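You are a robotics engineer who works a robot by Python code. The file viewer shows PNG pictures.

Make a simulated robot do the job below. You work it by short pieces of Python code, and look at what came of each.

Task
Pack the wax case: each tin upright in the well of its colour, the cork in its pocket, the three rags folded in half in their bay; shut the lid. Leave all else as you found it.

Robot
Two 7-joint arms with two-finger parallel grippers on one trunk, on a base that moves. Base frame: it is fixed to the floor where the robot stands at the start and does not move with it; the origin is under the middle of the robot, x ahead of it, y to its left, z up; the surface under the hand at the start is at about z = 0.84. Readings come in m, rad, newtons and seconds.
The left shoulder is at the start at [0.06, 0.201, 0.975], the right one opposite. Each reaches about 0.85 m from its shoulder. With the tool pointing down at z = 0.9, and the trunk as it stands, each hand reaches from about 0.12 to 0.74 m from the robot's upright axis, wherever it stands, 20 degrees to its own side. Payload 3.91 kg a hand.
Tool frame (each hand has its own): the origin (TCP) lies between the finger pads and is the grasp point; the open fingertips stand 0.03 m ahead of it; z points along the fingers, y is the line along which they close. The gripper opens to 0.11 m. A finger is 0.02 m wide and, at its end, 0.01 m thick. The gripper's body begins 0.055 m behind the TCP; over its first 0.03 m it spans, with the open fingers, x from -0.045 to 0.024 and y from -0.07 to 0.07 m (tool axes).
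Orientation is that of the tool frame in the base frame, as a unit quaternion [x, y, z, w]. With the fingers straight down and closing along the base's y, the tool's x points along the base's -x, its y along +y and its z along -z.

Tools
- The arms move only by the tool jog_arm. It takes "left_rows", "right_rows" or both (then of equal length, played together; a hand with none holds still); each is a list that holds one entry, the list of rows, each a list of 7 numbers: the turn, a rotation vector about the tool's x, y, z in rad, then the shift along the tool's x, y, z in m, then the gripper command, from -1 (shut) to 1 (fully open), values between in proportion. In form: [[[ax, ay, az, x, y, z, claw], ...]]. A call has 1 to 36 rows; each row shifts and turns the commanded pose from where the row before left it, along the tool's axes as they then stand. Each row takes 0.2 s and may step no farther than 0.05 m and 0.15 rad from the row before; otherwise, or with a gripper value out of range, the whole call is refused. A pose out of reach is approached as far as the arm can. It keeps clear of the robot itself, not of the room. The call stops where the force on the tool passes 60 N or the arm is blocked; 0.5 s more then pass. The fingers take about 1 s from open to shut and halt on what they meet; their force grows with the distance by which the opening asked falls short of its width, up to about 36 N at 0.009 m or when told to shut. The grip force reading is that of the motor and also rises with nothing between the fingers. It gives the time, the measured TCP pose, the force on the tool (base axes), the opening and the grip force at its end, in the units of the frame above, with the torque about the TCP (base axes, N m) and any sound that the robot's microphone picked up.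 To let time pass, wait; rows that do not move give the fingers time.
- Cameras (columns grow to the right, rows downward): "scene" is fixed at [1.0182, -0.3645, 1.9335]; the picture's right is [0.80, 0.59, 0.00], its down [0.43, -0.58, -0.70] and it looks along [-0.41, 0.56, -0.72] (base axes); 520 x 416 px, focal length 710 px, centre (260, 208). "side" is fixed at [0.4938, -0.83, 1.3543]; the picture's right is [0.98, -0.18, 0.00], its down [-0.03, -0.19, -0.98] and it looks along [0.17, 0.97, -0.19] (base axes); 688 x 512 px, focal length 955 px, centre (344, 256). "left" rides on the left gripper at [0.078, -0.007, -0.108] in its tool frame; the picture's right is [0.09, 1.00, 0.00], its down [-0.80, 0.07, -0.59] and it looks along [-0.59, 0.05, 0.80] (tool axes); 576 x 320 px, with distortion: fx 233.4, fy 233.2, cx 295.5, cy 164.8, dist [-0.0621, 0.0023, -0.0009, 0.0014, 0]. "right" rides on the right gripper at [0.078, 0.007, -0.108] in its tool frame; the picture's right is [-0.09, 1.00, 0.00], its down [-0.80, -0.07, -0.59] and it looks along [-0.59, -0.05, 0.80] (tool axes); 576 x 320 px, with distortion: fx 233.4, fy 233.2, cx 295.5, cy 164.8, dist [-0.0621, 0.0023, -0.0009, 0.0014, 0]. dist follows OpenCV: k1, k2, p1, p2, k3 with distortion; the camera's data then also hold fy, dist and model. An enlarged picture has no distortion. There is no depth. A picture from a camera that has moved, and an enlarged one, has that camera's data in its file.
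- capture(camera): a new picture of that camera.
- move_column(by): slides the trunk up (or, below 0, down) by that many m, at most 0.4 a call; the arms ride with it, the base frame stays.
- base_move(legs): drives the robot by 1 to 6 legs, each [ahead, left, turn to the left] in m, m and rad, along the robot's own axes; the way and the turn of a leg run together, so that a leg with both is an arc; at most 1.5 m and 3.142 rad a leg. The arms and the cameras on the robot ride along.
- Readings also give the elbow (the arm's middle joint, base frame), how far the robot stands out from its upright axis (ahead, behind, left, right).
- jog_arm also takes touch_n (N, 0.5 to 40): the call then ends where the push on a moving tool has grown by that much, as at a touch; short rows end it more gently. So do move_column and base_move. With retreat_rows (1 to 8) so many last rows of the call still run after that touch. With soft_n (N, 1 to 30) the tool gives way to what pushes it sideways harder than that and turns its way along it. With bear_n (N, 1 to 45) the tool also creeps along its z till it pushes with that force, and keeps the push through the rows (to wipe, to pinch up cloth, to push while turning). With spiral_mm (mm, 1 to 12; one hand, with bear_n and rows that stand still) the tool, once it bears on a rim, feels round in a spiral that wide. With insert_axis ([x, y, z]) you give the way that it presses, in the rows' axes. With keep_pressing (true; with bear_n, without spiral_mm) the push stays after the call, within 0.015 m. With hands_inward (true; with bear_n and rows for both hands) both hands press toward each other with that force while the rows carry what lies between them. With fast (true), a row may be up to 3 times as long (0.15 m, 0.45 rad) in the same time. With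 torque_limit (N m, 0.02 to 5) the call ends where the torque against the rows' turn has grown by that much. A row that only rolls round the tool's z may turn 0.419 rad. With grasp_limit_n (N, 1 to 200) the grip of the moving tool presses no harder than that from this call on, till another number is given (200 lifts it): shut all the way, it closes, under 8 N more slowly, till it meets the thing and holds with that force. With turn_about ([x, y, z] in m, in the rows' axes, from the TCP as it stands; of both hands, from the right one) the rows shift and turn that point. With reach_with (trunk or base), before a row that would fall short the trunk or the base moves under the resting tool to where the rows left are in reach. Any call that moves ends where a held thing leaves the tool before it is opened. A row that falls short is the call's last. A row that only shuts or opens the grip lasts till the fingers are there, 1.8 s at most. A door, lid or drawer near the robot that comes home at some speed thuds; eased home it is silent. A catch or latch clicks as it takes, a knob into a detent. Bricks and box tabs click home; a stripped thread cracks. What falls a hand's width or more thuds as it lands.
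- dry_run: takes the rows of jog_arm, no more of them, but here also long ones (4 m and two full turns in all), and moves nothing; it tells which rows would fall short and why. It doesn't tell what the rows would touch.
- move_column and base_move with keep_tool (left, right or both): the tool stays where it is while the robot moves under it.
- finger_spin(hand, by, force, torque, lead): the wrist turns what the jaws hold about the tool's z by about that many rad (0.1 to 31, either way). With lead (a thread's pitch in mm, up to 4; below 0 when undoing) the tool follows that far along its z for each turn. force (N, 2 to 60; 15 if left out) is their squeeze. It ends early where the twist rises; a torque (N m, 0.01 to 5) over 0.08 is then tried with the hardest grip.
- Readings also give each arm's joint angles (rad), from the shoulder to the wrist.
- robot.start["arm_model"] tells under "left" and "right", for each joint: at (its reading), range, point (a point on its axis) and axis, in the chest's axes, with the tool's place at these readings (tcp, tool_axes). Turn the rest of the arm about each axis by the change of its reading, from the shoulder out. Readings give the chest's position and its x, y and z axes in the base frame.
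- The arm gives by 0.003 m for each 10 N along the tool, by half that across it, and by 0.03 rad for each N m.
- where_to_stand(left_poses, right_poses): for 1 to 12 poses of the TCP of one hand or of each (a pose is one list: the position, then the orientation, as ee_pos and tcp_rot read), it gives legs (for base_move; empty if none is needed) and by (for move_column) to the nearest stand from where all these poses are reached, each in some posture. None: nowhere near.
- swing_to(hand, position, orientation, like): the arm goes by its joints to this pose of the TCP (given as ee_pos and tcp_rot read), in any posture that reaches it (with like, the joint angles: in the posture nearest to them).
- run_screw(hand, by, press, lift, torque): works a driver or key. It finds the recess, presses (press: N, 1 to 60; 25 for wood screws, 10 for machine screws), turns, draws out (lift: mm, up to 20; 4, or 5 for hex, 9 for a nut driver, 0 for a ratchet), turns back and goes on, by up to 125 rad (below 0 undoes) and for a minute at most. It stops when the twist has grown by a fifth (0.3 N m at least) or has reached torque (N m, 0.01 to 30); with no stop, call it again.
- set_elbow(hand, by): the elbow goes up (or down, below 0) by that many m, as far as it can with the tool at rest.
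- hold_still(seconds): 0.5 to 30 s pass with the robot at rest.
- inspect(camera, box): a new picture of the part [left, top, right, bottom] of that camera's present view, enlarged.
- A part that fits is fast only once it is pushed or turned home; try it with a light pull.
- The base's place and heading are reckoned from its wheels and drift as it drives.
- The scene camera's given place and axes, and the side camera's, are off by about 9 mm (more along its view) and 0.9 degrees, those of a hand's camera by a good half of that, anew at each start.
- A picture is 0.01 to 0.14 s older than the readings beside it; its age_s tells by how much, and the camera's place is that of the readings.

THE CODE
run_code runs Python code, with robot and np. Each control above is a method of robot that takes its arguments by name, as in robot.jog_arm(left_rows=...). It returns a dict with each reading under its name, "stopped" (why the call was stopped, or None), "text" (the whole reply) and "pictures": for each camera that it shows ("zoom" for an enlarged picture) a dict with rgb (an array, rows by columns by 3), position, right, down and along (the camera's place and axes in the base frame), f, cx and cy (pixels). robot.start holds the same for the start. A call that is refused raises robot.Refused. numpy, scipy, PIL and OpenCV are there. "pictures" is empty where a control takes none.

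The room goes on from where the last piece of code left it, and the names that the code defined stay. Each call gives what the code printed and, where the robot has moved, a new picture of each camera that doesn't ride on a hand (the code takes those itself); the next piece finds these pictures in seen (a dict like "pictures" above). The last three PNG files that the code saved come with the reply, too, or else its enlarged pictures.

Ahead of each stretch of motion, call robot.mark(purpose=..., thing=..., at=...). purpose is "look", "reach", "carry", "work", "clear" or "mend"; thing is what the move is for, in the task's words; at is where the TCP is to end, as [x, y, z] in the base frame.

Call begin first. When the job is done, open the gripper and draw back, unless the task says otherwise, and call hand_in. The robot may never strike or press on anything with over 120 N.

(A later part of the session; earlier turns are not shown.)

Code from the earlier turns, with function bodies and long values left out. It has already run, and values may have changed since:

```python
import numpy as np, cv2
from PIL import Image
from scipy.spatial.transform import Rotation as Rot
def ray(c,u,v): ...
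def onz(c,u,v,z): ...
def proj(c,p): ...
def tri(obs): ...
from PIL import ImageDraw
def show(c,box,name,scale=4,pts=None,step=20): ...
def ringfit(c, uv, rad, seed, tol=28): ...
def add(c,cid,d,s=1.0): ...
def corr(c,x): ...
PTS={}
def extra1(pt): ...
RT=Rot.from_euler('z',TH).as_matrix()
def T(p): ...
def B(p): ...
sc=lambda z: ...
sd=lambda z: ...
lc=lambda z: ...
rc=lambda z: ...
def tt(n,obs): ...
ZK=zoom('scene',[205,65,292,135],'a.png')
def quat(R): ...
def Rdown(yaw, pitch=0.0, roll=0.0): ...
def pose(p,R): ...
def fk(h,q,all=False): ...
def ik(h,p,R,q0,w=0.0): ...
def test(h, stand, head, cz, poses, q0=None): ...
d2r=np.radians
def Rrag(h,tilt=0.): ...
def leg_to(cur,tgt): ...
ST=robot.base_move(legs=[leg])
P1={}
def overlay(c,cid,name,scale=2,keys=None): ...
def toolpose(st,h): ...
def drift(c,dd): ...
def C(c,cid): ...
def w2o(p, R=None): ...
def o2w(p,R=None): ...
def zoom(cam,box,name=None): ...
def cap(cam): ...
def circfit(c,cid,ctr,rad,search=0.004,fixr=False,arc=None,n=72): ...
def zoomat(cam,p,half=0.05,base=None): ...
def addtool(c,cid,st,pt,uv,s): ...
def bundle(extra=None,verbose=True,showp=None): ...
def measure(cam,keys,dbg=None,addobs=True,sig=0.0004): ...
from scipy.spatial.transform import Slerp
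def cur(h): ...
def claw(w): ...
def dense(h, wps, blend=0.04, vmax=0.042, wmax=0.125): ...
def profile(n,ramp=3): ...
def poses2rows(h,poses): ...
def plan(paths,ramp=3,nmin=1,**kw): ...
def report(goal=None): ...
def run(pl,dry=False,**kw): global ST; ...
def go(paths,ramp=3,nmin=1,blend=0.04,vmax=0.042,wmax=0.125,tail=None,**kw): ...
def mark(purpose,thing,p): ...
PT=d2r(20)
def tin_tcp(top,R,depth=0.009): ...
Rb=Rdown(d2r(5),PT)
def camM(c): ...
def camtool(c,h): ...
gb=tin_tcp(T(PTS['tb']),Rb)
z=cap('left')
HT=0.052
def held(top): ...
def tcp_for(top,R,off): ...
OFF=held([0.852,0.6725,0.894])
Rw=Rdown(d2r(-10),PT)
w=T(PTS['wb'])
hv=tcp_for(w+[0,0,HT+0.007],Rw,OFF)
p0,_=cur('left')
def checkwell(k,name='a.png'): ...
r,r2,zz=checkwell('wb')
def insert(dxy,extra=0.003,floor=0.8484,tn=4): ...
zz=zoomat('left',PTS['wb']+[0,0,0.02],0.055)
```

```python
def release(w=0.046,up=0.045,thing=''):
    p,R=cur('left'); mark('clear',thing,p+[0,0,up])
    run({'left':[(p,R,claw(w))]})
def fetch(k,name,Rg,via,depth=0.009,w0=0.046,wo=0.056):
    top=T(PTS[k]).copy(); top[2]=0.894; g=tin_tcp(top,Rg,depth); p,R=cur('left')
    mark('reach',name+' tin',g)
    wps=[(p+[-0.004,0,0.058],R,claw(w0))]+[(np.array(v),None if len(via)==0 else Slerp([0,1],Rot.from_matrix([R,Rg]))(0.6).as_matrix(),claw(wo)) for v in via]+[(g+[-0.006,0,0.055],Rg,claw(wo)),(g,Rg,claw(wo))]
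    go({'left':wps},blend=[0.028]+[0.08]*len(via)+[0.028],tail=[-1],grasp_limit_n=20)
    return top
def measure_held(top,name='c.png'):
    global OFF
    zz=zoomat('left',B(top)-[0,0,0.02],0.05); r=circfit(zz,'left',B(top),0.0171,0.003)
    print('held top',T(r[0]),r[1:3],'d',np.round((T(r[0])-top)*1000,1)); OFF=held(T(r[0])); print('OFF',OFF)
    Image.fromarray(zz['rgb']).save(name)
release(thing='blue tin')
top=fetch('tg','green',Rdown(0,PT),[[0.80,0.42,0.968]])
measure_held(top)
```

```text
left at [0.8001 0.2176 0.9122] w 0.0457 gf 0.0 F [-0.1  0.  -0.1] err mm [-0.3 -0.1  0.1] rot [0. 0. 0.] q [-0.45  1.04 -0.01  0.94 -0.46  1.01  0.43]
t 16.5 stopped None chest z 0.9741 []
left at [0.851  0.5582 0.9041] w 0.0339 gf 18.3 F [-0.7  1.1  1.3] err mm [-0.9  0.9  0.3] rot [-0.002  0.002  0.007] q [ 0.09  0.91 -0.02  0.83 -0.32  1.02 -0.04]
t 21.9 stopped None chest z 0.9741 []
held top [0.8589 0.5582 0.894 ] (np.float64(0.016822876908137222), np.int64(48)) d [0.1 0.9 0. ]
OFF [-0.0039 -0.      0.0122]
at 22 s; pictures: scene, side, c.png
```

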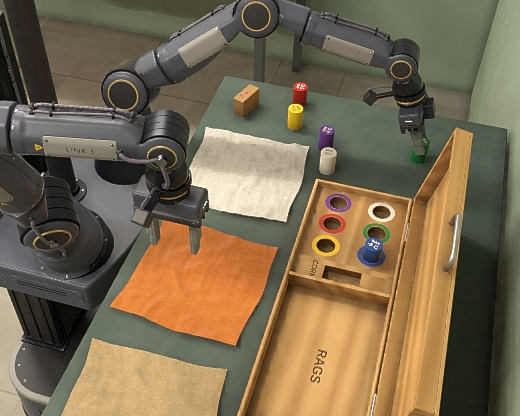

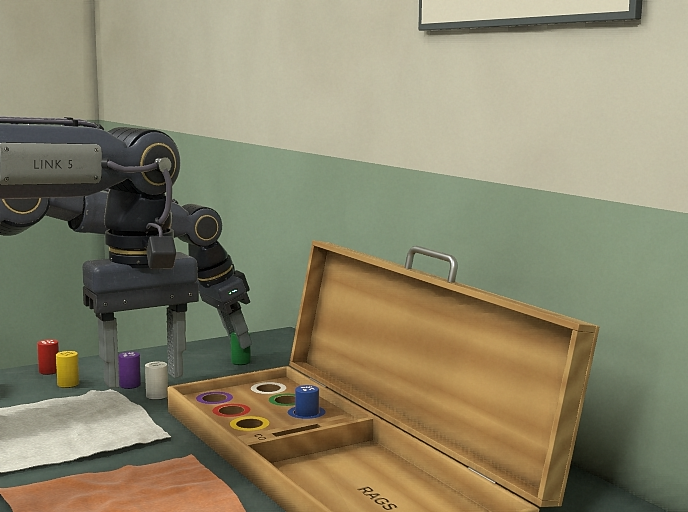

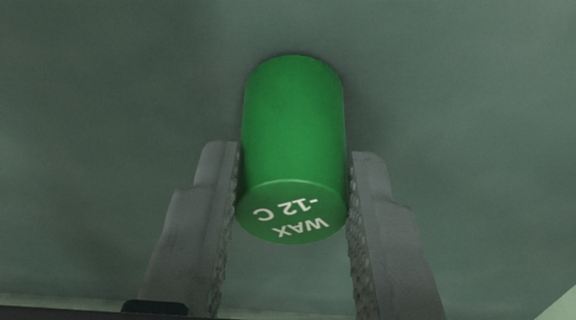

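```python
WO=np.array([0.0013,-0.0015,0])
def carry(k,name,Rw,via,lift=0.068):
    w=T(PTS[k])+WO; hv=tcp_for(w+[0,0,HT+0.006],Rw,OFF); p0,R0=cur('left')
    mark('carry',name+' tin',hv-[0,0,0.023])
    Rm=Slerp([0,1],Rot.from_matrix([R0,Rw]))(0.5).as_matrix()
    go({'left':[(p0+[-0.003,0,lift],R0,None)]+[(v,Rm,None) for v in via]+[(hv+[0,0,0.04],Rw,None),(hv,Rw,None)]},blend=[0.04]+[0.08]*len(via)+[0.032])
    r,r2,zz=checkwell(k); p,R=cur('left'); top=p+R@OFF
    yaw=np.arctan2(*(RT@-R[:,0])[[1,0]])
    rb=circfit(zz,'left',B(top)-[0,0,HT-0.0005],0.0171,0.002,fixr=True,arc=(yaw+np.pi-1.35,yaw+np.pi+1.35),n=50)
    print('bottom',T(rb[0]),rb[1:3],'ring - bottom mm',np.round(T(r[0]-rb[0])[:2]*1000,1),'ring - top',np.round(T(r[0]-r2[0])[:2]*1000,1))
    return T(r[0]-rb[0])[:2],T(r[0]-r2[0])[:2],(T(r[0])-top)[:2]
dd=carry('wg','green',Rdown(d2r(-4),PT),[[0.795,0.44,0.975]],lift=0.06)
```

```text
left at [0.7977 0.2772 0.9327] w 0.0338 gf 17.5 F [-0.1  0.1 -0.6] err mm [-0.9 -1.9 -1.8] rot [ 0.001  0.002 -0.003] q [-0.41  0.92 -0.05  1.03 -0.45  1.01  0.46]
t 24.7 stopped None chest z 0.9742 []
ring [0.8067 0.2788 0.8664] (np.float64(0.027696584099130103), np.int64(59)) d [ 1.5 -1.2  0. ]
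top [0.806  0.2766 0.9226] (np.float64(0.01661415295658438), np.int64(55)) d [ 0.5 -0.1  0. ]
ring - tin mm [1.1 2.2]
bottom [0.8055 0.2761 0.8711] (np.float64(0.017101157596226813), np.int64(41)) ring - bottom mm [1.2 2.7] ring - top [0.6 2.2]
at 25 s; pictures: scene, side, a.png
```

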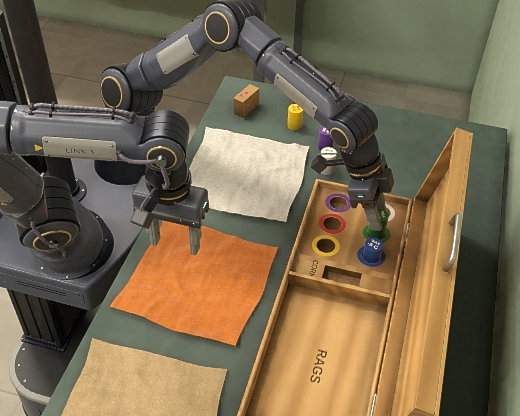

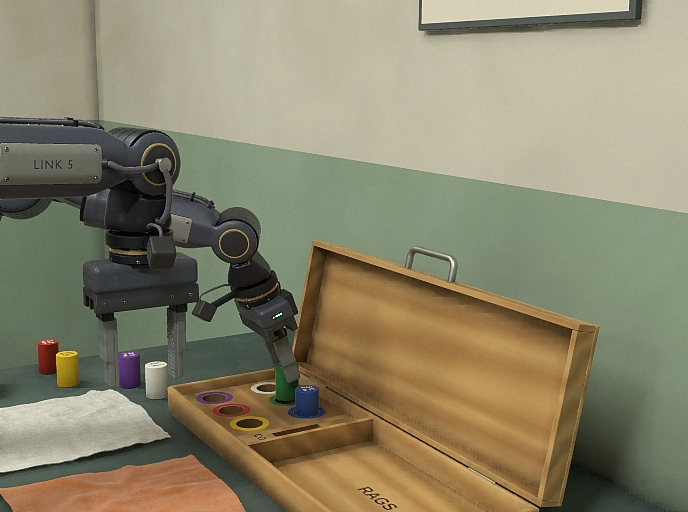

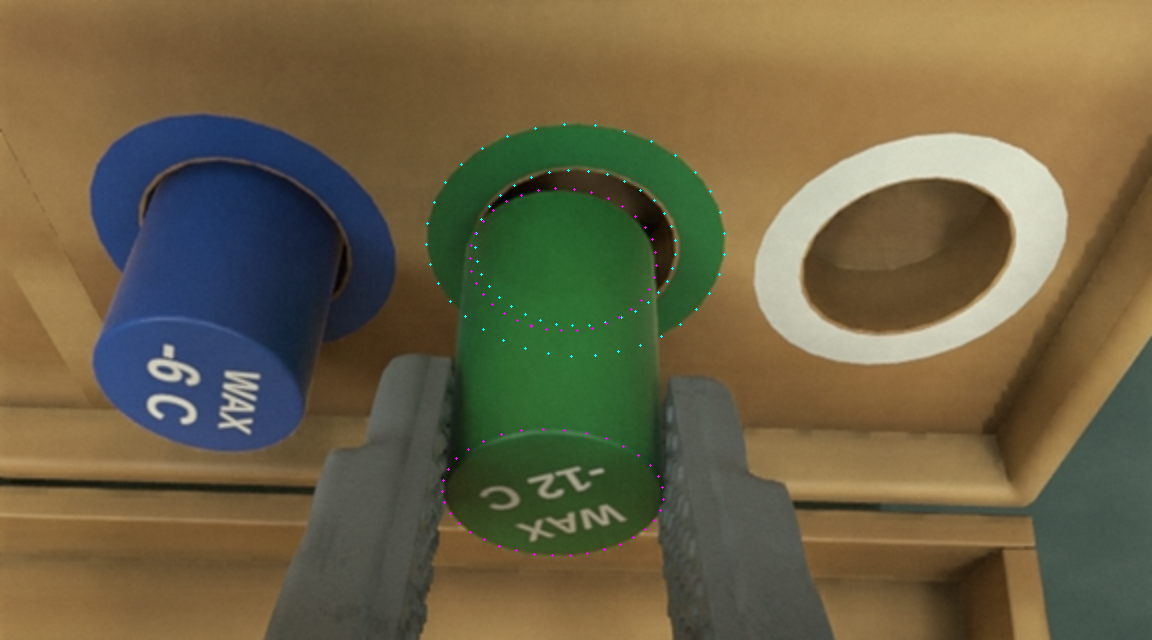

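```python
def insert(dxy,extra=0.002,floor=0.8495,tn=4):
    p,R=cur('left'); bot=(p+R@OFF)[2]-HT; q=p+[dxy[0],dxy[1],0]; gap=bot-0.8664
    z1=-max(0.0,gap-0.004); z2=-(bot-floor+extra)
    ps=[(q+[0,0,z1],R,-1)]+[(q+[0,0,z],R,-1) for z in np.linspace(z1,z2,6)[1:]]
    run({'left':ps},touch_n=tn)
    p,R=cur('left'); b=(p+R@OFF)[2]-HT; print('bottom z',b); return b
b=insert([0.0008,0.0024])
if b<0.852:
    release(thing='green tin')
    top=fetch('tw','white',Rdown(0,PT),[],depth=0.006,wo=0.052)
    measure_held(top)
```

```text
left at [0.7976 0.2801 0.9118] w 0.0338 gf 17.6 F [ 0.   0.1 -0.2] err mm [-0.9  0.5  2.2] rot [0. 0. 0.] q [-0.39  0.94 -0.06  1.07 -0.46  0.95  0.47]
t 26.8 stopped stopped in row 6 (left hand): the force on the tool changed by as much as was asked; the commanded pose now lies on the row's line, as far along as the tool got chest z 0.9742 []
bottom z 0.8497039099168722
left at [0.7982 0.2804 0.9119] w 0.0457 gf 0.1 F [ 0.2 -0.2 -0.1] err mm [0.6 0.3 0.1] rot [ 0.    -0.    -0.002] q [-0.39  0.94 -0.05  1.07 -0.46  0.96  0.46]
t 27.4 stopped None chest z 0.9742 []
left at [0.6574 0.4593 0.906 ] w 0.0338 gf 17.5 F [ 0.2  0.  -0.2] err mm [-0.9 -0.5 -0.8] rot [-0.002 -0.006 -0.003] q [-0.22  0.4  -0.16  1.83 -0.51  0.63  0.38]
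t 31.4 stopped None chest z 0.9742 []
held top [0.6653 0.4592 0.894 ] (np.float64(0.016680433392468042), np.int64(51)) d [ 0.1 -0.5  0. ]
OFF [-0.0032 -0.      0.014 ]
at 31 s; pictures: scene, side, c.png
```

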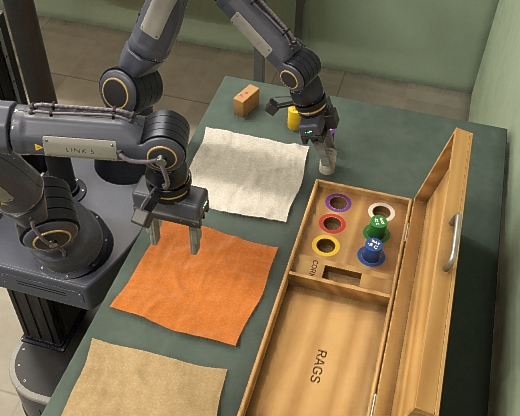

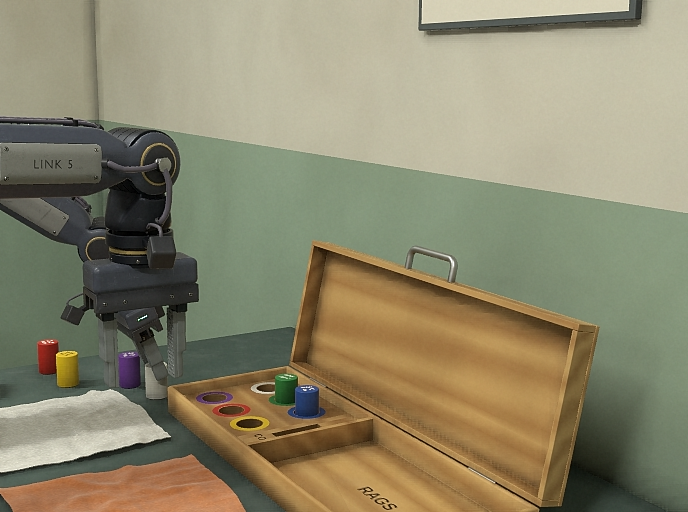

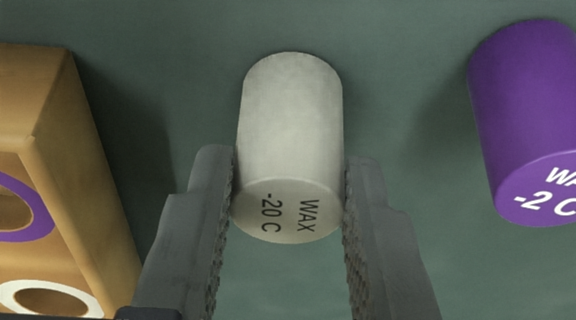

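```python
WO=np.array([0.0014,-0.0011,0.001])
dd=carry('ww','white',Rdown(0,PT),[],lift=0.072)
```

```text
left at [0.7991 0.3424 0.9371] w 0.0338 gf 18.1 F [ 0.2  0.  -0.7] err mm [ 0.3  1.7 -0.3] rot [-0.003  0.     0.007] q [-0.34  0.84 -0.09  1.11 -0.43  0.98  0.43]
t 34.5 stopped None chest z 0.9742 []
ring [0.8065 0.3409 0.8664] (np.float64(0.027699526066038822), np.int64(63)) d [ 1.3 -0.9  0. ]
top [0.8068 0.3425 0.9251] (np.float64(0.01657916456162213), np.int64(53)) d [-0.1  0.1  0. ]
ring - tin mm [-0.4 -1.5]
bottom [0.8061 0.3425 0.8736] (np.float64(0.017101129636598673), np.int64(50)) ring - bottom mm [ 0.4 -1.6] ring - top [-0.3 -1.6]
at 34 s; pictures: scene, side, a.png
```

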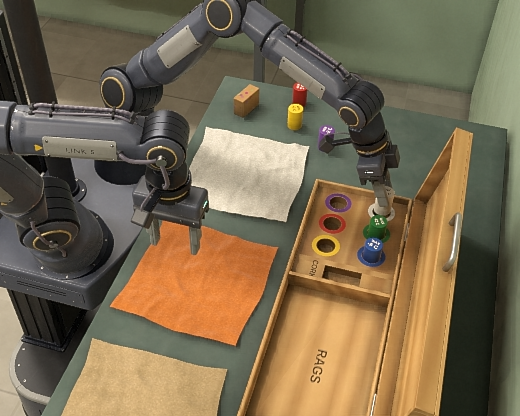

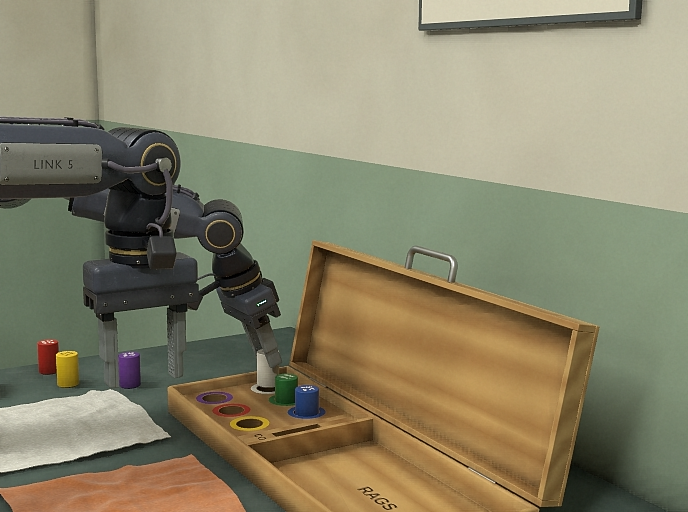

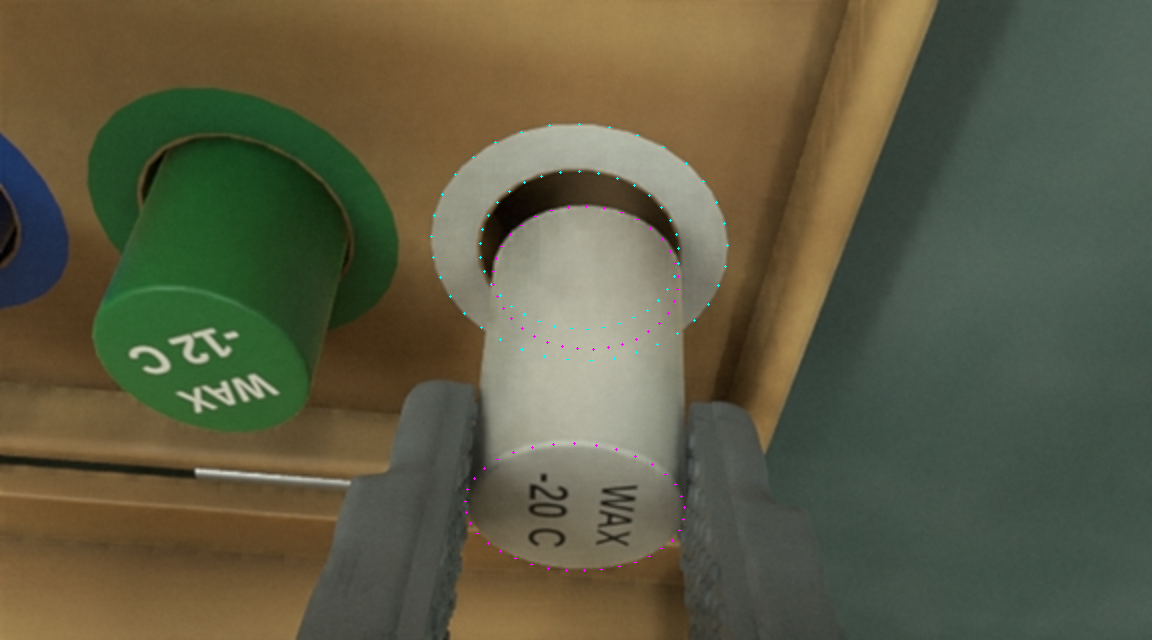

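```python
b=insert([0.0001,-0.0016])
if b<0.852:
    release(w=0.044,thing='white tin')
    top=fetch('tp','purple',Rdown(0,PT),[],depth=0.006,w0=0.044,wo=0.054)
    measure_held(top)
    if 0.031<ST['left_width']<0.036: dd=carry('wp','purple',Rdown(0,PT),[],lift=0.072)
```

```text
left at [0.7995 0.3404 0.914 ] w 0.0338 gf 17.9 F [0.  0.1 0. ] err mm [ 0.3 -0.4  2.5] rot [ 0.002 -0.     0.   ] q [-0.33  0.87 -0.1   1.14 -0.43  0.92  0.45]
t 36.5 stopped stopped in row 6 (left hand): the force on the tool changed by as much as was asked; the commanded pose now lies on the row's line, as far along as the tool got chest z 0.9742 []
bottom z 0.8499548520889495
left at [0.7992 0.3406 0.9142] w 0.0438 gf 0.1 F [ 0.1 -0.  -0.1] err mm [-0.3  0.2  0.2] rot [0.    0.002 0.   ] q [-0.33  0.87 -0.1   1.14 -0.43  0.92  0.45]
t 37.0 stopped None chest z 0.9742 []
left at [0.6391 0.5343 0.9072] w 0.0338 gf 17.7 F [ 0.   0.  -0.3] err mm [1.1 0.9 0.4] rot [ 0.004  0.005 -0.004] q [-0.04  0.32 -0.17  1.85 -0.42  0.62  0.12]
t 41.4 stopped None chest z 0.9742 []
held top [0.645  0.5346 0.894 ] (np.float64(0.017004924653273083), np.int64(54)) d [0.1 1.2 0. ]
OFF [-0.0011  0.0002  0.0144]
left at [0.7083 0.3395 0.9393] w 0.0338 gf 17.3 F [-0.1  0.  -0.6] err mm [-0.7 -0.9  0.7] rot [ 0.    -0.004 -0.002] q [-0.42  0.61 -0.1   1.53 -0.52  0.84  0.6 ]
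t 43.9 stopped None chest z 0.9742 []
ring [0.7146 0.3407 0.8664] (np.float64(0.02769657683739748), np.int64(63)) d [ 1.1 -1.1  0. ]
top [0.7142 0.3396 0.9262] (np.float64(0.017051407405514977), np.int64(55)) d [-0.1 -0.2  0. ]
ring - tin mm [0.3 0.9]
bottom [0.7145 0.3391 0.8747] (np.float64(0.01710081808821444), np.int64(43)) ring - bottom mm [0.1 1.6] ring - top [0.4 1.1]
at 44 s; pictures: scene, side, c.png, a.png
```

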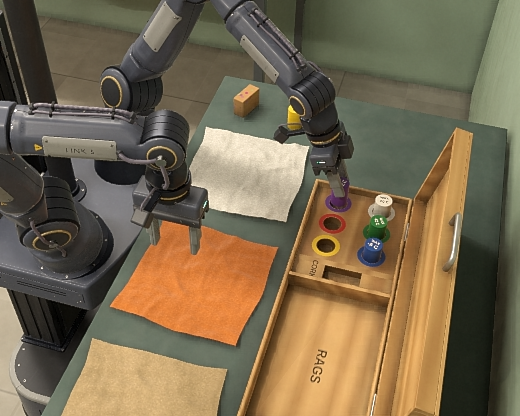

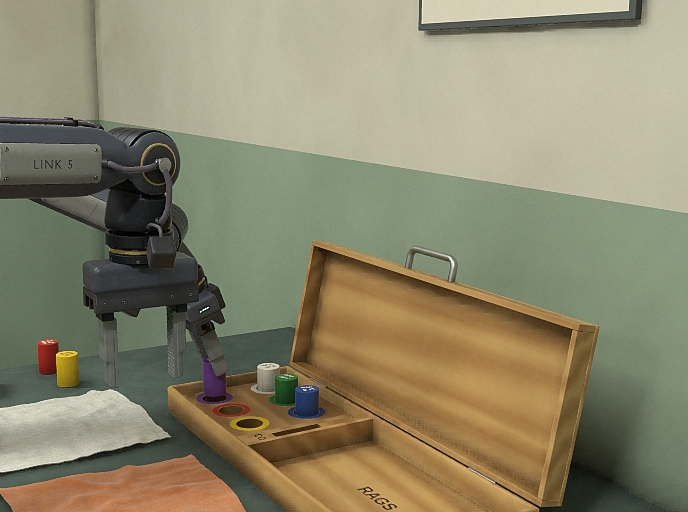

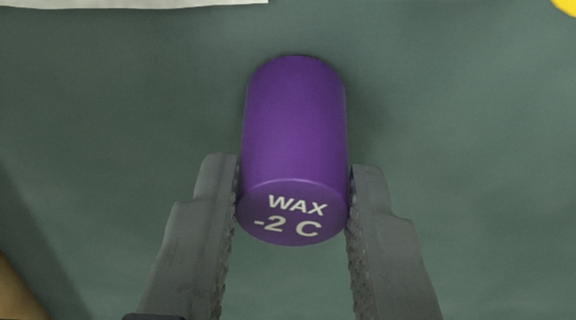

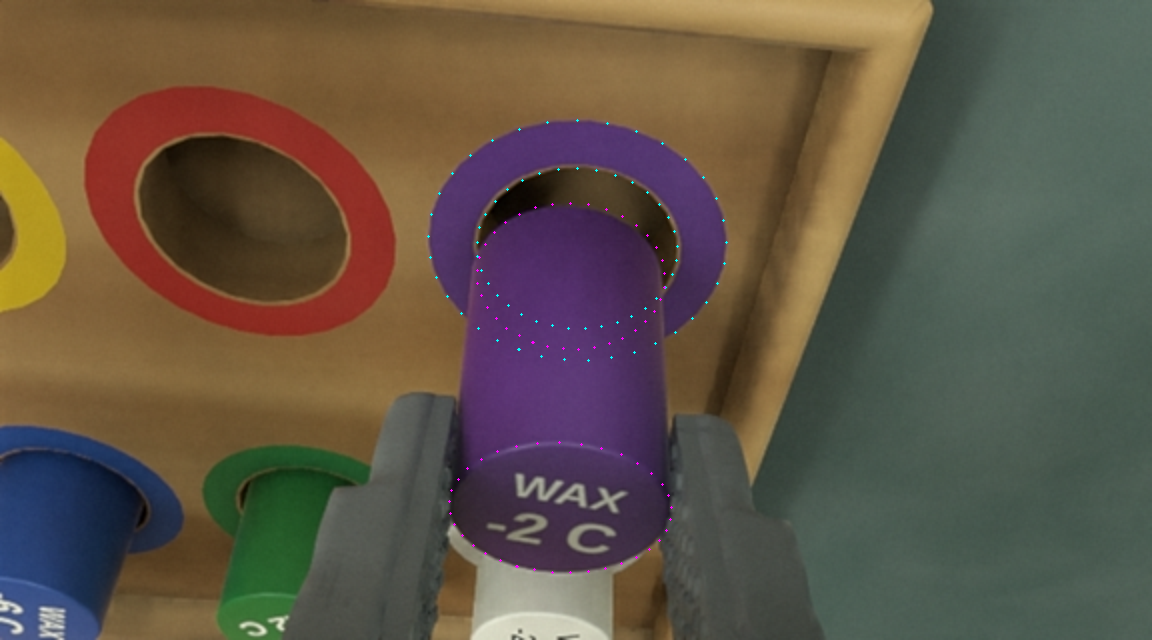

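```python
b=insert([0.0,0.0013])
if b<0.852:
    release(w=0.044,thing='purple tin')
    top=fetch('tr','red',Rdown(d2r(5),PT),[],depth=0.009,w0=0.044,wo=0.056)
    measure_held(top)
    if 0.031<ST['left_width']<0.036: dd=carry('wr','red',Rdown(0,PT),[],lift=0.08)
```

```text
left at [0.7086 0.3419 0.9149] w 0.0338 gf 17.7 F [ 0.2 -0.3 -0.2] err mm [0.2 1.1 2.3] rot [0. 0. 0.] q [-0.41  0.64 -0.11  1.57 -0.53  0.77  0.61]
t 45.9 stopped stopped in row 6 (left hand): the force on the tool changed by as much as was asked; the commanded pose now lies on the row's line, as far along as the tool got chest z 0.9742 []
bottom z 0.84975622222999
left at [0.7085 0.3412 0.9152] w 0.0438 gf 0.1 F [ 0.   0.  -0.1] err mm [-0.1 -0.7  0.3] rot [0. 0. 0.] q [-0.41  0.64 -0.11  1.56 -0.53  0.77  0.61]
t 46.6 stopped None chest z 0.9742 []
left at [0.5407 0.6731 0.9028] w 0.0338 gf 17.4 F [0.3 0.4 1.9] err mm [-0.5  0.1 -1. ] rot [-0.005  0.002  0.002] q [ 0.18  0.11 -0.4   1.96 -0.12  0.59 -0.46]
t 51.3 stopped None chest z 0.9742 []
held top [0.547  0.6737 0.894 ] (np.float64(0.017018218028189817), np.int64(56)) d [-1.   0.1  0. ]
OFF [-0.0029  0.      0.0104]
left at [0.7086 0.2778 0.933 ] w 0.0338 gf 17.4 F [ 0.   0.1 -0.9] err mm [-0.2 -0.9 -1.2] rot [ 0.002 -0.001  0.002] q [-0.48  0.71 -0.03  1.45 -0.58  0.89  0.75]
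t 55.0 stopped None chest z 0.9742 []
ring [0.7143 0.2788 0.8664] (np.float64(0.027696379362456492), np.int64(59)) d [ 0.6 -1.1  0. ]
top [0.7159 0.2781 0.9242] (np.float64(0.01673068866203863), np.int64(57)) d [0.9 0.2 0. ]
ring - tin mm [-0.6  0.9]
bottom [0.7158 0.2783 0.8727] (np.float64(0.017100803449977074), np.int64(47)) ring - bottom mm [-1.5  0.5] ring - top [-1.5  0.7]
at 55 s; pictures: scene, side, c.png, a.png
```

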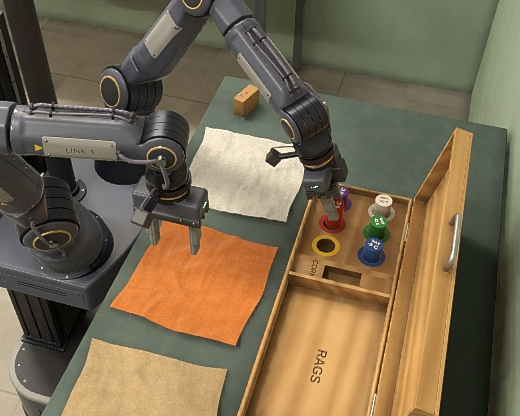

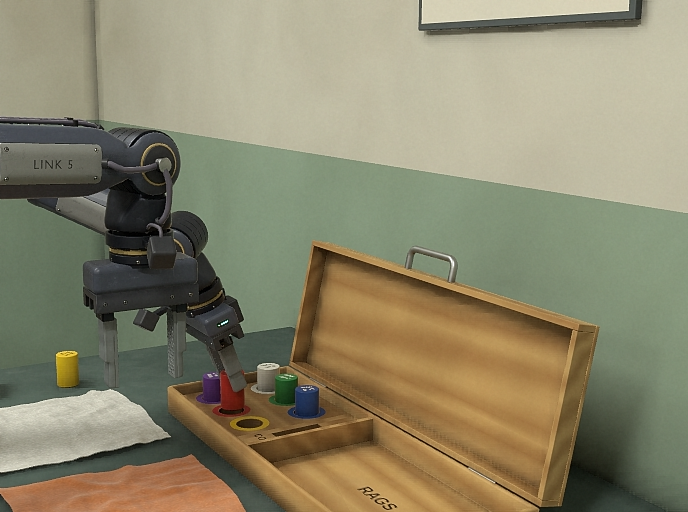

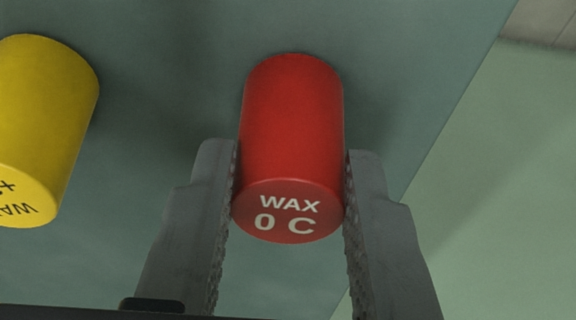

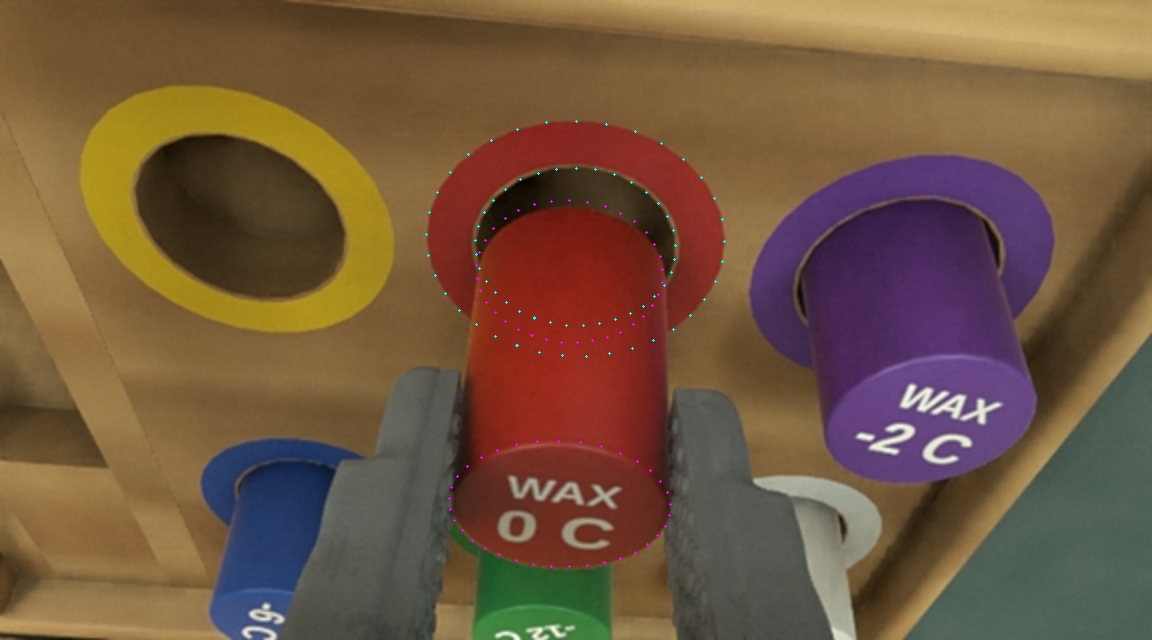

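```python
b=insert([-0.0011,0.0006])
if b<0.852:
    release(w=0.046,thing='red tin')
    top=fetch('ty','yellow',Rdown(d2r(0),PT),[],depth=0.009,w0=0.046,wo=0.056)
    measure_held(top)
    if 0.031<ST['left_width']<0.036: dd=carry('wy','yellow',Rdown(d2r(-4),PT),[[0.69,0.29,0.985]],lift=0.075)
    Image.fromarray(cap('left')['rgb']).resize((1152,640)).save('b.png')
```

```text
left at [0.7072 0.2789 0.9108] w 0.0338 gf 17.7 F [ 0.2  0.  -0.5] err mm [-0.3  0.5  2.5] rot [0. 0. 0.] q [-0.48  0.73 -0.05  1.49 -0.6   0.83  0.77]
t 57.0 stopped stopped in row 6 (left hand): the force on the tool changed by as much as was asked; the commanded pose now lies on the row's line, as far along as the tool got chest z 0.9742 []
bottom z 0.8500164259783538
left at [0.7082 0.2783 0.9111] w 0.0457 gf 0.1 F [ 0.2  0.2 -0.3] err mm [ 1.  -0.6  0.3] rot [0. 0. 0.] q [-0.48  0.73 -0.05  1.48 -0.59  0.83  0.77]
t 57.5 stopped None chest z 0.9742 []
left at [0.5505 0.5894 0.9032] w 0.0338 gf 21.6 F [0.6 0.3 2. ] err mm [-0.4  1.2 -0.6] rot [-0.002 -0.002 -0.001] q [ 0.05  0.08 -0.28  2.08 -0.33  0.55 -0.14]
t 62.5 stopped None chest z 0.9742 []
held top [0.5572 0.5894 0.894 ] (np.float64(0.016680157654438907), np.int64(55)) d [-0.4  1.2  0. ]
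OFF [-0.0032  0.      0.011 ]
left at [0.7081 0.2162 0.9334] w 0.0338 gf 21.5 F [ 0.   0.1 -0.6] err mm [-0.4 -1.4 -1.2] rot [0.003 0.001 0.002] q [-0.55  0.8   0.02  1.34 -0.59  0.94  0.77]
t 65.9 stopped None chest z 0.9742 []
ring [0.7146 0.2167 0.8664] (np.float64(0.02769925752602963), np.int64(58)) d [ 0.8 -1.5  0. ]
top [0.7149 0.2158 0.9242] (np.float64(0.016677475191631177), np.int64(60)) d [0.  0.1 0. ]
ring - tin mm [-0.2  0.9]
bottom [0.7145 0.2161 0.8727] (np.float64(0.017101050696396777), np.int64(50)) ring - bottom mm [0.1 0.6] ring - top [-0.3  0.9]
at 66 s; pictures: scene, side, c.png, a.png, b.png
```

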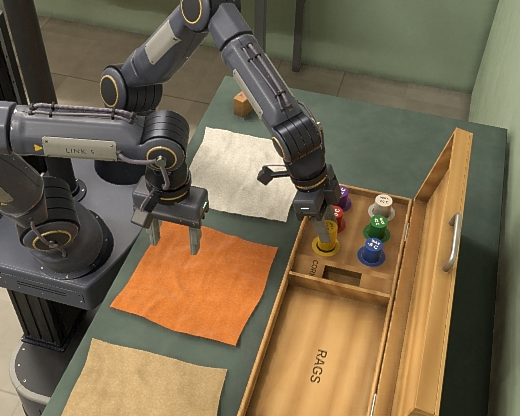

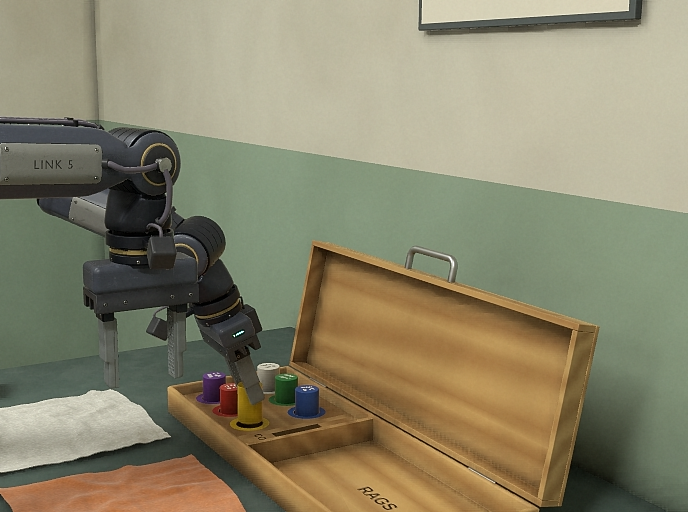

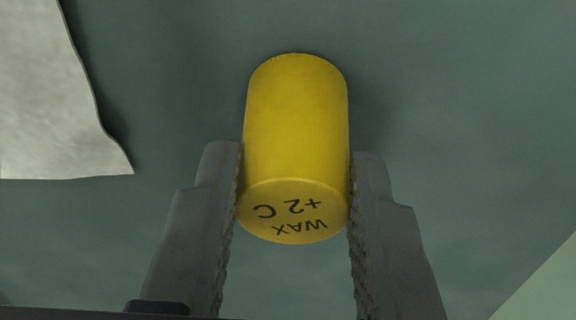

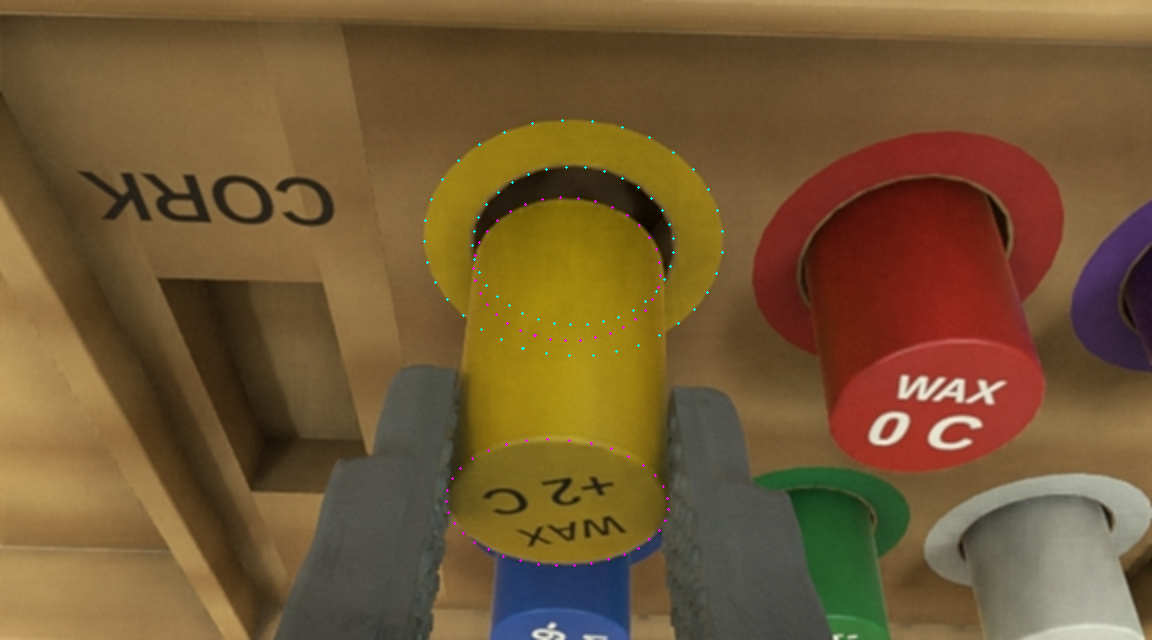

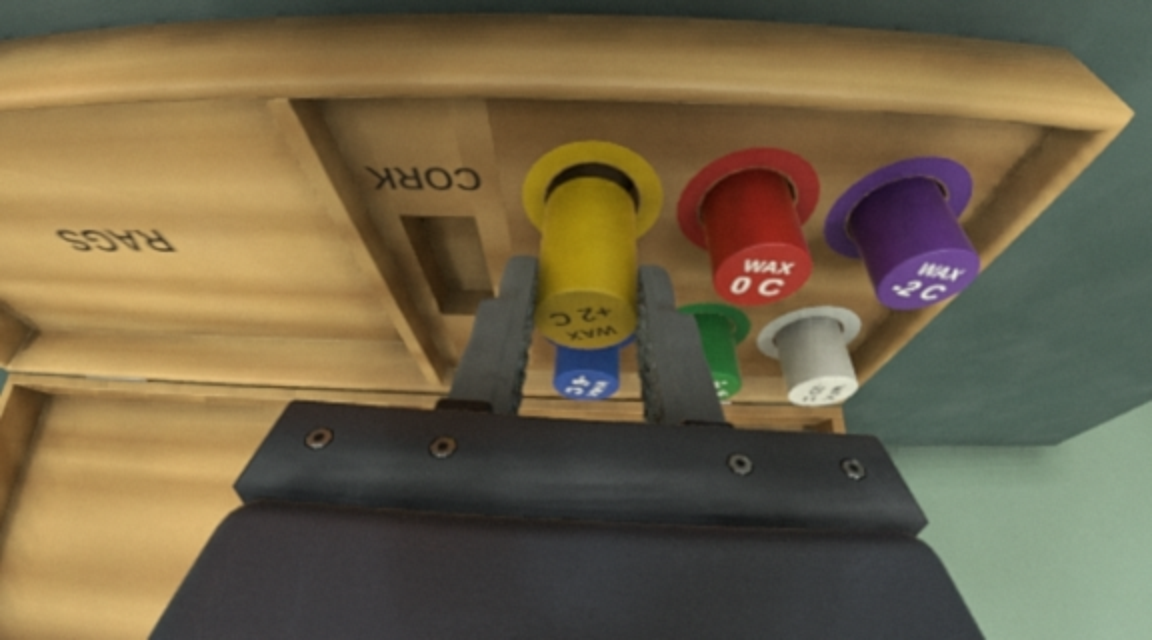

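```python
ZPK=zoomat('left',B([0.76,0.152,0.8664]),0.045); 
def marks(c,cid,pts,name,scale=2,lines=None):
    cc=C(c,cid); im=Image.fromarray(c['rgb']); im=im.resize((im.width*scale,im.height*scale),Image.BICUBIC); d=ImageDraw.Draw(im)
    for p in pts:
        q=(proj(cc,B(p))+.5)*scale; d.line([q[0]-4,q[1],q[0]+4,q[1]],fill=(0,255,255)); d.line([q[0],q[1]-4,q[0],q[1]+4],fill=(0,255,255))
    for a,b in lines or []:
        qs=[tuple((proj(cc,B(np.array(a)*(1-t)+np.array(b)*t))+.5)*scale) for t in np.linspace(0,1,12)]
        for q in qs: d.ellipse([q[0]-1,q[1]-1,q[0]+1,q[1]+1],fill=(0,255,255))
    im.save(name)
marks(ZPK,'left',[[u,v,0.8664] for u in (.7235,.7965) for v in (.136,.168)],'a.png')
show(P1['left'],(245,0,335,60),'b.png',scale=10,step=10)
```

```text
at 66 s; pictures: a.png, b.png
```

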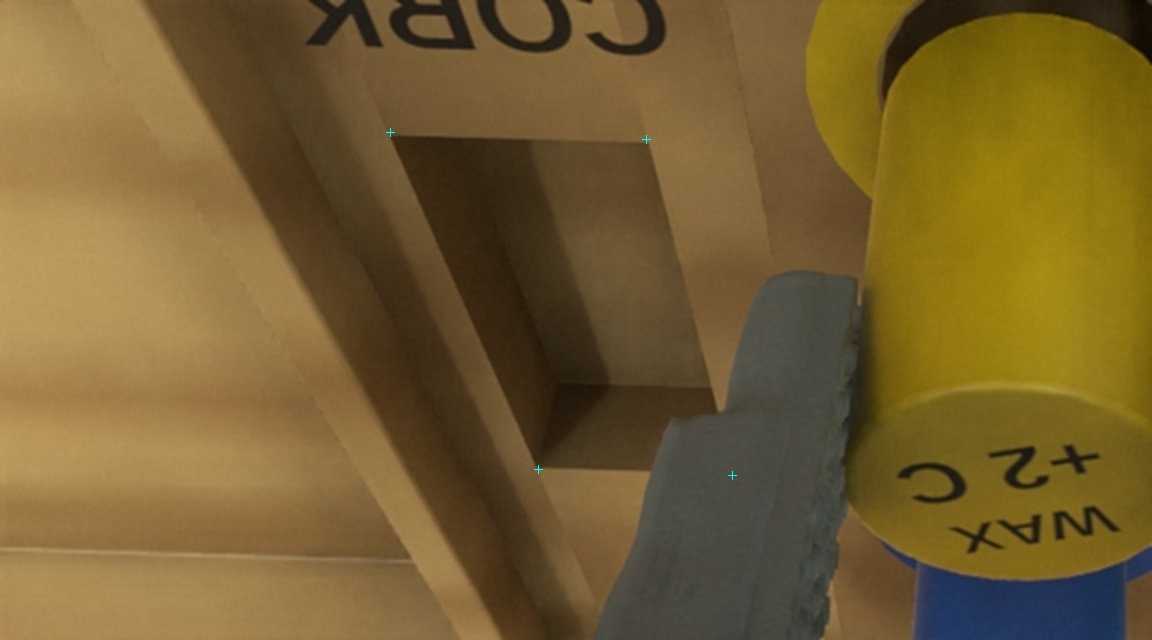

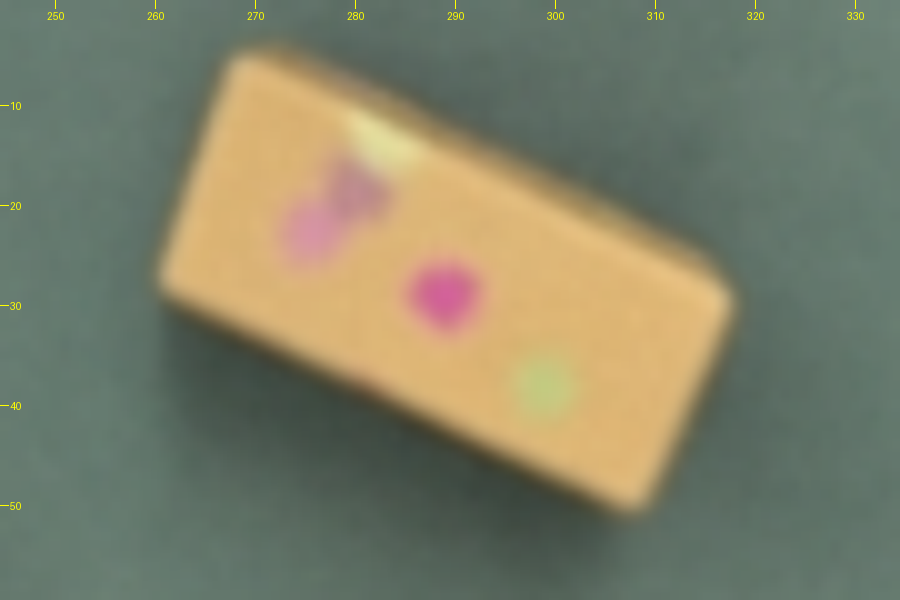

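```python
pk=[T(onz(lc(ZPK),u/2-.5+.25,v/2-.5+.25,0.8664)) for u,v in [(391,136),(646,143),(538,467)]]; print(np.array(pk))
print('divider top edges',[T(onz(lc(ZPK),u/2,v/2,0.881)) for u,v in [(157,0),(535,639),(70,0),(460,639)]])
print(T(tri([(lc(P1['left']),289,28.7),(sc(ZK),248.5,166)])[0]),T(tri([(lc(P1['left']),299,38),(sc(ZK),282,151)])[0]),tri([(lc(P1['left']),289,28.7),(sc(ZK),248.5,166)])[1])
for zt in (0.889,):
    ck=np.array([T(onz(lc(P1['left']),u,v,zt)) for u,v in [(267.6,3.8),(318.7,28.5),(308.8,51.6),(259.6,28.2)]]); print(ck,ck.mean(0))
    print(np.linalg.norm(np.roll(ck,-1,0)-ck,axis=1),[np.degrees(np.arctan2(*(ck[(i+1)%4]-ck[i])[[1,0]])) for i in range(4)])
```

```text
[[0.7242 0.1358 0.8664]
 [0.7241 0.1679 0.8664]
 [0.7959 0.1361 0.8664]]
divider top edges [array([0.6928, 0.126 , 0.881 ]), array([0.8282, 0.1305, 0.881 ]), array([0.6932, 0.1168, 0.881 ]), array([0.8291, 0.1169, 0.881 ])]
[0.4288 0.6147 0.8902] [0.4387 0.6285 0.89  ] [np.float64(0.0006081292093160864), np.float64(0.0006081292093159228)]
[[0.4031 0.5864 0.889 ]
 [0.4247 0.6522 0.889 ]
 [0.4535 0.643  0.889 ]
 [0.4309 0.5769 0.889 ]] [0.4281 0.6146 0.889 ]
[0.0693 0.0302 0.0698 0.0293] [np.float64(71.83824219235699), np.float64(-17.811834150439967), np.float64(-108.91631320526172), np.float64(161.24614232412745)]
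at 66 s; pictures: none, as the robot has not moved
```

```python
PK=d2r(12); CK=np.array([0.428,0.6146,0.890]); CA=d2r(71.5)
Rk=Rdown(CA,PK)
def cork_tcp(top,R): return np.array(top)-[0,0,0.013]-0.03*R[:,2]
test('left',(0.147,0.249),0,0.974,[('cork',cork_tcp(CK,Rk),Rk),('up',cork_tcp(CK,Rk)+[0,0,.08],Rk),('pocket',cork_tcp([.76,.152,.92],Rdown(0,PK)),Rdown(0,PK)),('pocket hi',cork_tcp([.76,.152,.97],Rdown(0,PK)),Rdown(0,PK))],ST['left_joint angles'])
b=insert([-0.0001,0.0007])
if b<0.852:
    release(w=0.046,thing='yellow tin')
    gk=cork_tcp(CK,Rk); p,R=cur('left'); mark('reach','cork',gk)
    go({'left':[(p+[-0.004,0,0.06],R,None),(gk+[0,0,0.07],Rk,claw(0.054)),(gk+[0,0,0.032],Rk,None)]},blend=[0.028,0.03])
    ZC=zoomat('left',B(CK-[0,0,0.015]),0.055)
    def boxlines(ctr,ang,L,W,H):
        a=np.array([np.cos(ang),np.sin(ang),0]); b=np.array([-np.sin(ang),np.cos(ang),0]); ctr=np.array(ctr)
        t=[ctr+sa*L/2*a+sb*W/2*b for sa,sb in ((-1,-1),(1,-1),(1,1),(-1,1))]; lo=[q-[0,0,H] for q in t]
        return [(t[i],t[(i+1)%4]) for i in range(4)]+[(t[0],lo[0]),(t[3],lo[3]),(lo[0],lo[3])]
    marks(ZC,'left',[],'a.png',lines=boxlines(CK,CA,0.069,0.0295,0.048))
```

```text
cork     err 0.0000 [-0.33 -0.16 -0.58  2.28 -0.77  0.93  1.44] elbow [0.15 0.58 1.28]
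  up       err 0.0000 [-0.39 -0.31 -0.45  2.12 -0.71  1.28  1.4 ] elbow [0.11 0.6  1.26]
  pocket   err 0.0001 [-0.58  1.14  0.01  0.72 -0.43  1.32  0.67] elbow [0.46 0.34 1.16]
  pocket hi err 0.0001 [-0.6   1.14  0.01  0.57 -0.42  1.46  0.63] elbow [0.46 0.33 1.17]
left at [0.7083 0.2175 0.9112] w 0.0338 gf 21.4 F [-0.   0.8  3.1] err mm [0.3 0.6 2.5] rot [-0.001 -0.004 -0.   ] q [-0.54  0.83  0.    1.38 -0.6   0.88  0.79]
t 67.4 stopped None chest z 0.9743 []
bottom z 0.8500031969275783
left at [0.7079 0.2174 0.9092] w 0.0457 gf 0.0 F [-0.1  0.1 -0.2] err mm [-0.4 -0.  -2. ] rot [-0. -0.  0.] q [-0.54  0.83  0.    1.38 -0.6   0.87  0.79]
t 68.2 stopped None chest z 0.9742 []
left at [0.4276 0.6092 0.9386] w 0.0548 gf 0.0 F [-0.2 -0.2 -0.1] err mm [1.6 0.5 0.3] rot [ 0.001 -0.002 -0.007] q [-0.29 -0.23 -0.46  2.22 -0.74  1.07  1.4 ]
t 72.7 stopped None chest z 0.9742 []
at 73 s; pictures: scene, side, a.png
```

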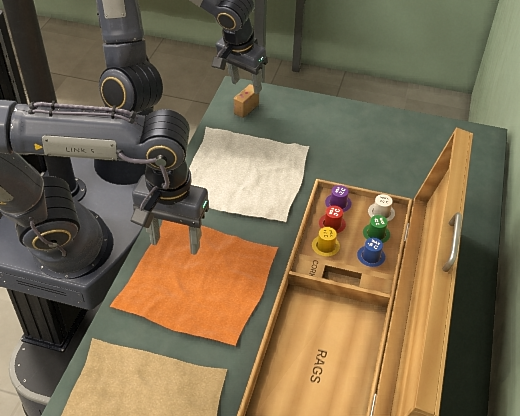

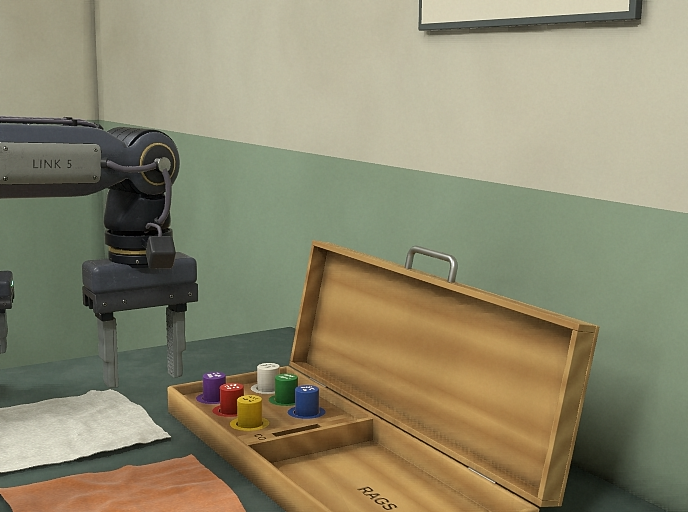

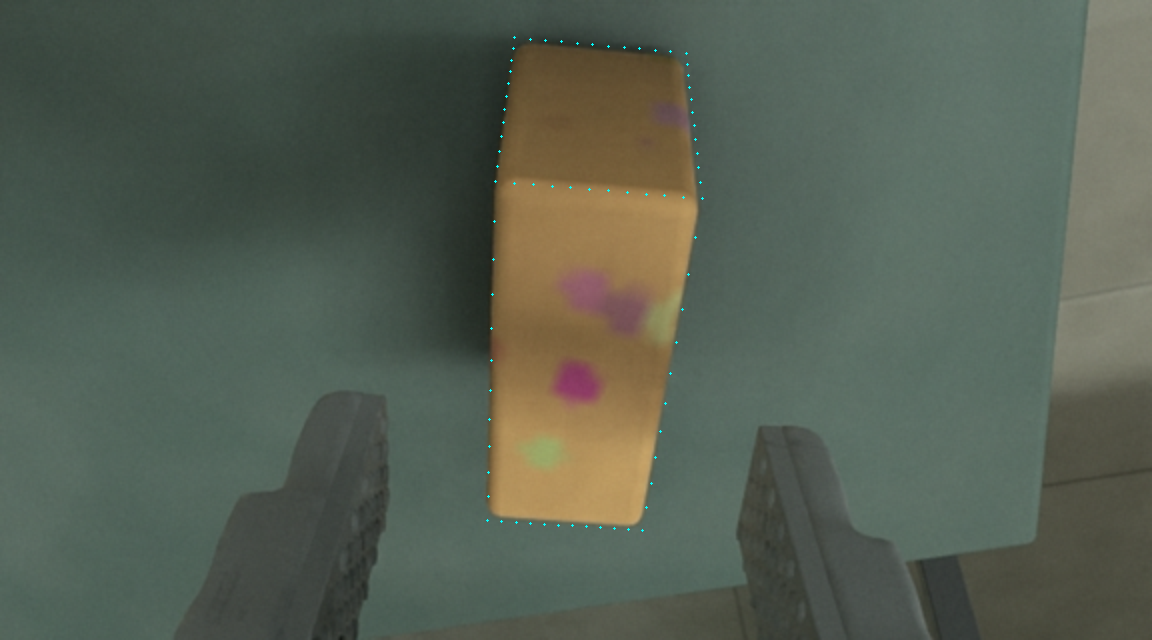

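```python
go({'left':[(gk,Rk,claw(0.046))]},ramp=2,vmax=0.02,tail=[-1],grasp_limit_n=18)
ZC=zoomat('left',B(CK-[0,0,0.015]),0.055); marks(ZC,'left',[],'c.png',lines=boxlines(CK,CA,0.069,0.0295,0.048))
p,R=cur('left'); OFF=R.T@(CK-p); print(OFF); OFF[1]=0
AX=R.T@np.array([np.cos(CA),np.sin(CA),0]); print(AX)
if 0.025<ST['left_width']<0.032:
    Rp=Rdown(0,PK); PC=np.array([0.760,0.152,0.8664]); hv=tcp_for(PC+[0,0,0.048+0.008],Rp,OFF)
    mark('carry','cork',hv-[0,0,0.024])
    go({'left':[(p+[0,0,0.07],Rk,None),([0.68,0.20,0.99],Rdown(d2r(8),PK),None),(hv+[0,0,0.045],Rp,None),(hv,Rp,None)]},blend=[0.04,0.08,0.035])
    p,R=cur('left'); top=p+R@OFF; ax=R@AX; ang=np.arctan2(ax[1],ax[0]); print(top,np.degrees(ang),ax)
    ZC=zoomat('left',B(PC+[0,0,0.02]),0.06)
    marks(ZC,'left',[[u,v,0.8664] for u in (.7241,.7959) for v in (.136,.168)],'a.png',lines=boxlines(top,ang,0.069,0.0295,0.048))
```

```text
left at [0.426  0.6087 0.9071] w 0.0293 gf 13.1 F [-0.2  0.2  0. ] err mm [-0.   0.   0.8] rot [0.003 0.007 0.002] q [-0.26 -0.16 -0.51  2.28 -0.76  0.94  1.43]
t 74.8 stopped None chest z 0.9742 []
[-0.0025 -0.0002  0.018 ]
[-0.9781 -0.002   0.2083]
left at [0.755  0.1522 0.9419] w 0.0291 gf 17.1 F [-0.2  0.2 -0.3] err mm [1.2 0.2 2.4] rot [-0.002 -0.002  0.006] q [-0.57  1.13  0.05  0.73 -0.46  1.32  0.69]
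t 79.1 stopped None chest z 0.9741 []
[0.7612 0.1522 0.9248] 0.22927106595746488 [1.     0.004  0.0016]
at 79 s; pictures: scene, side, c.png, a.png
```

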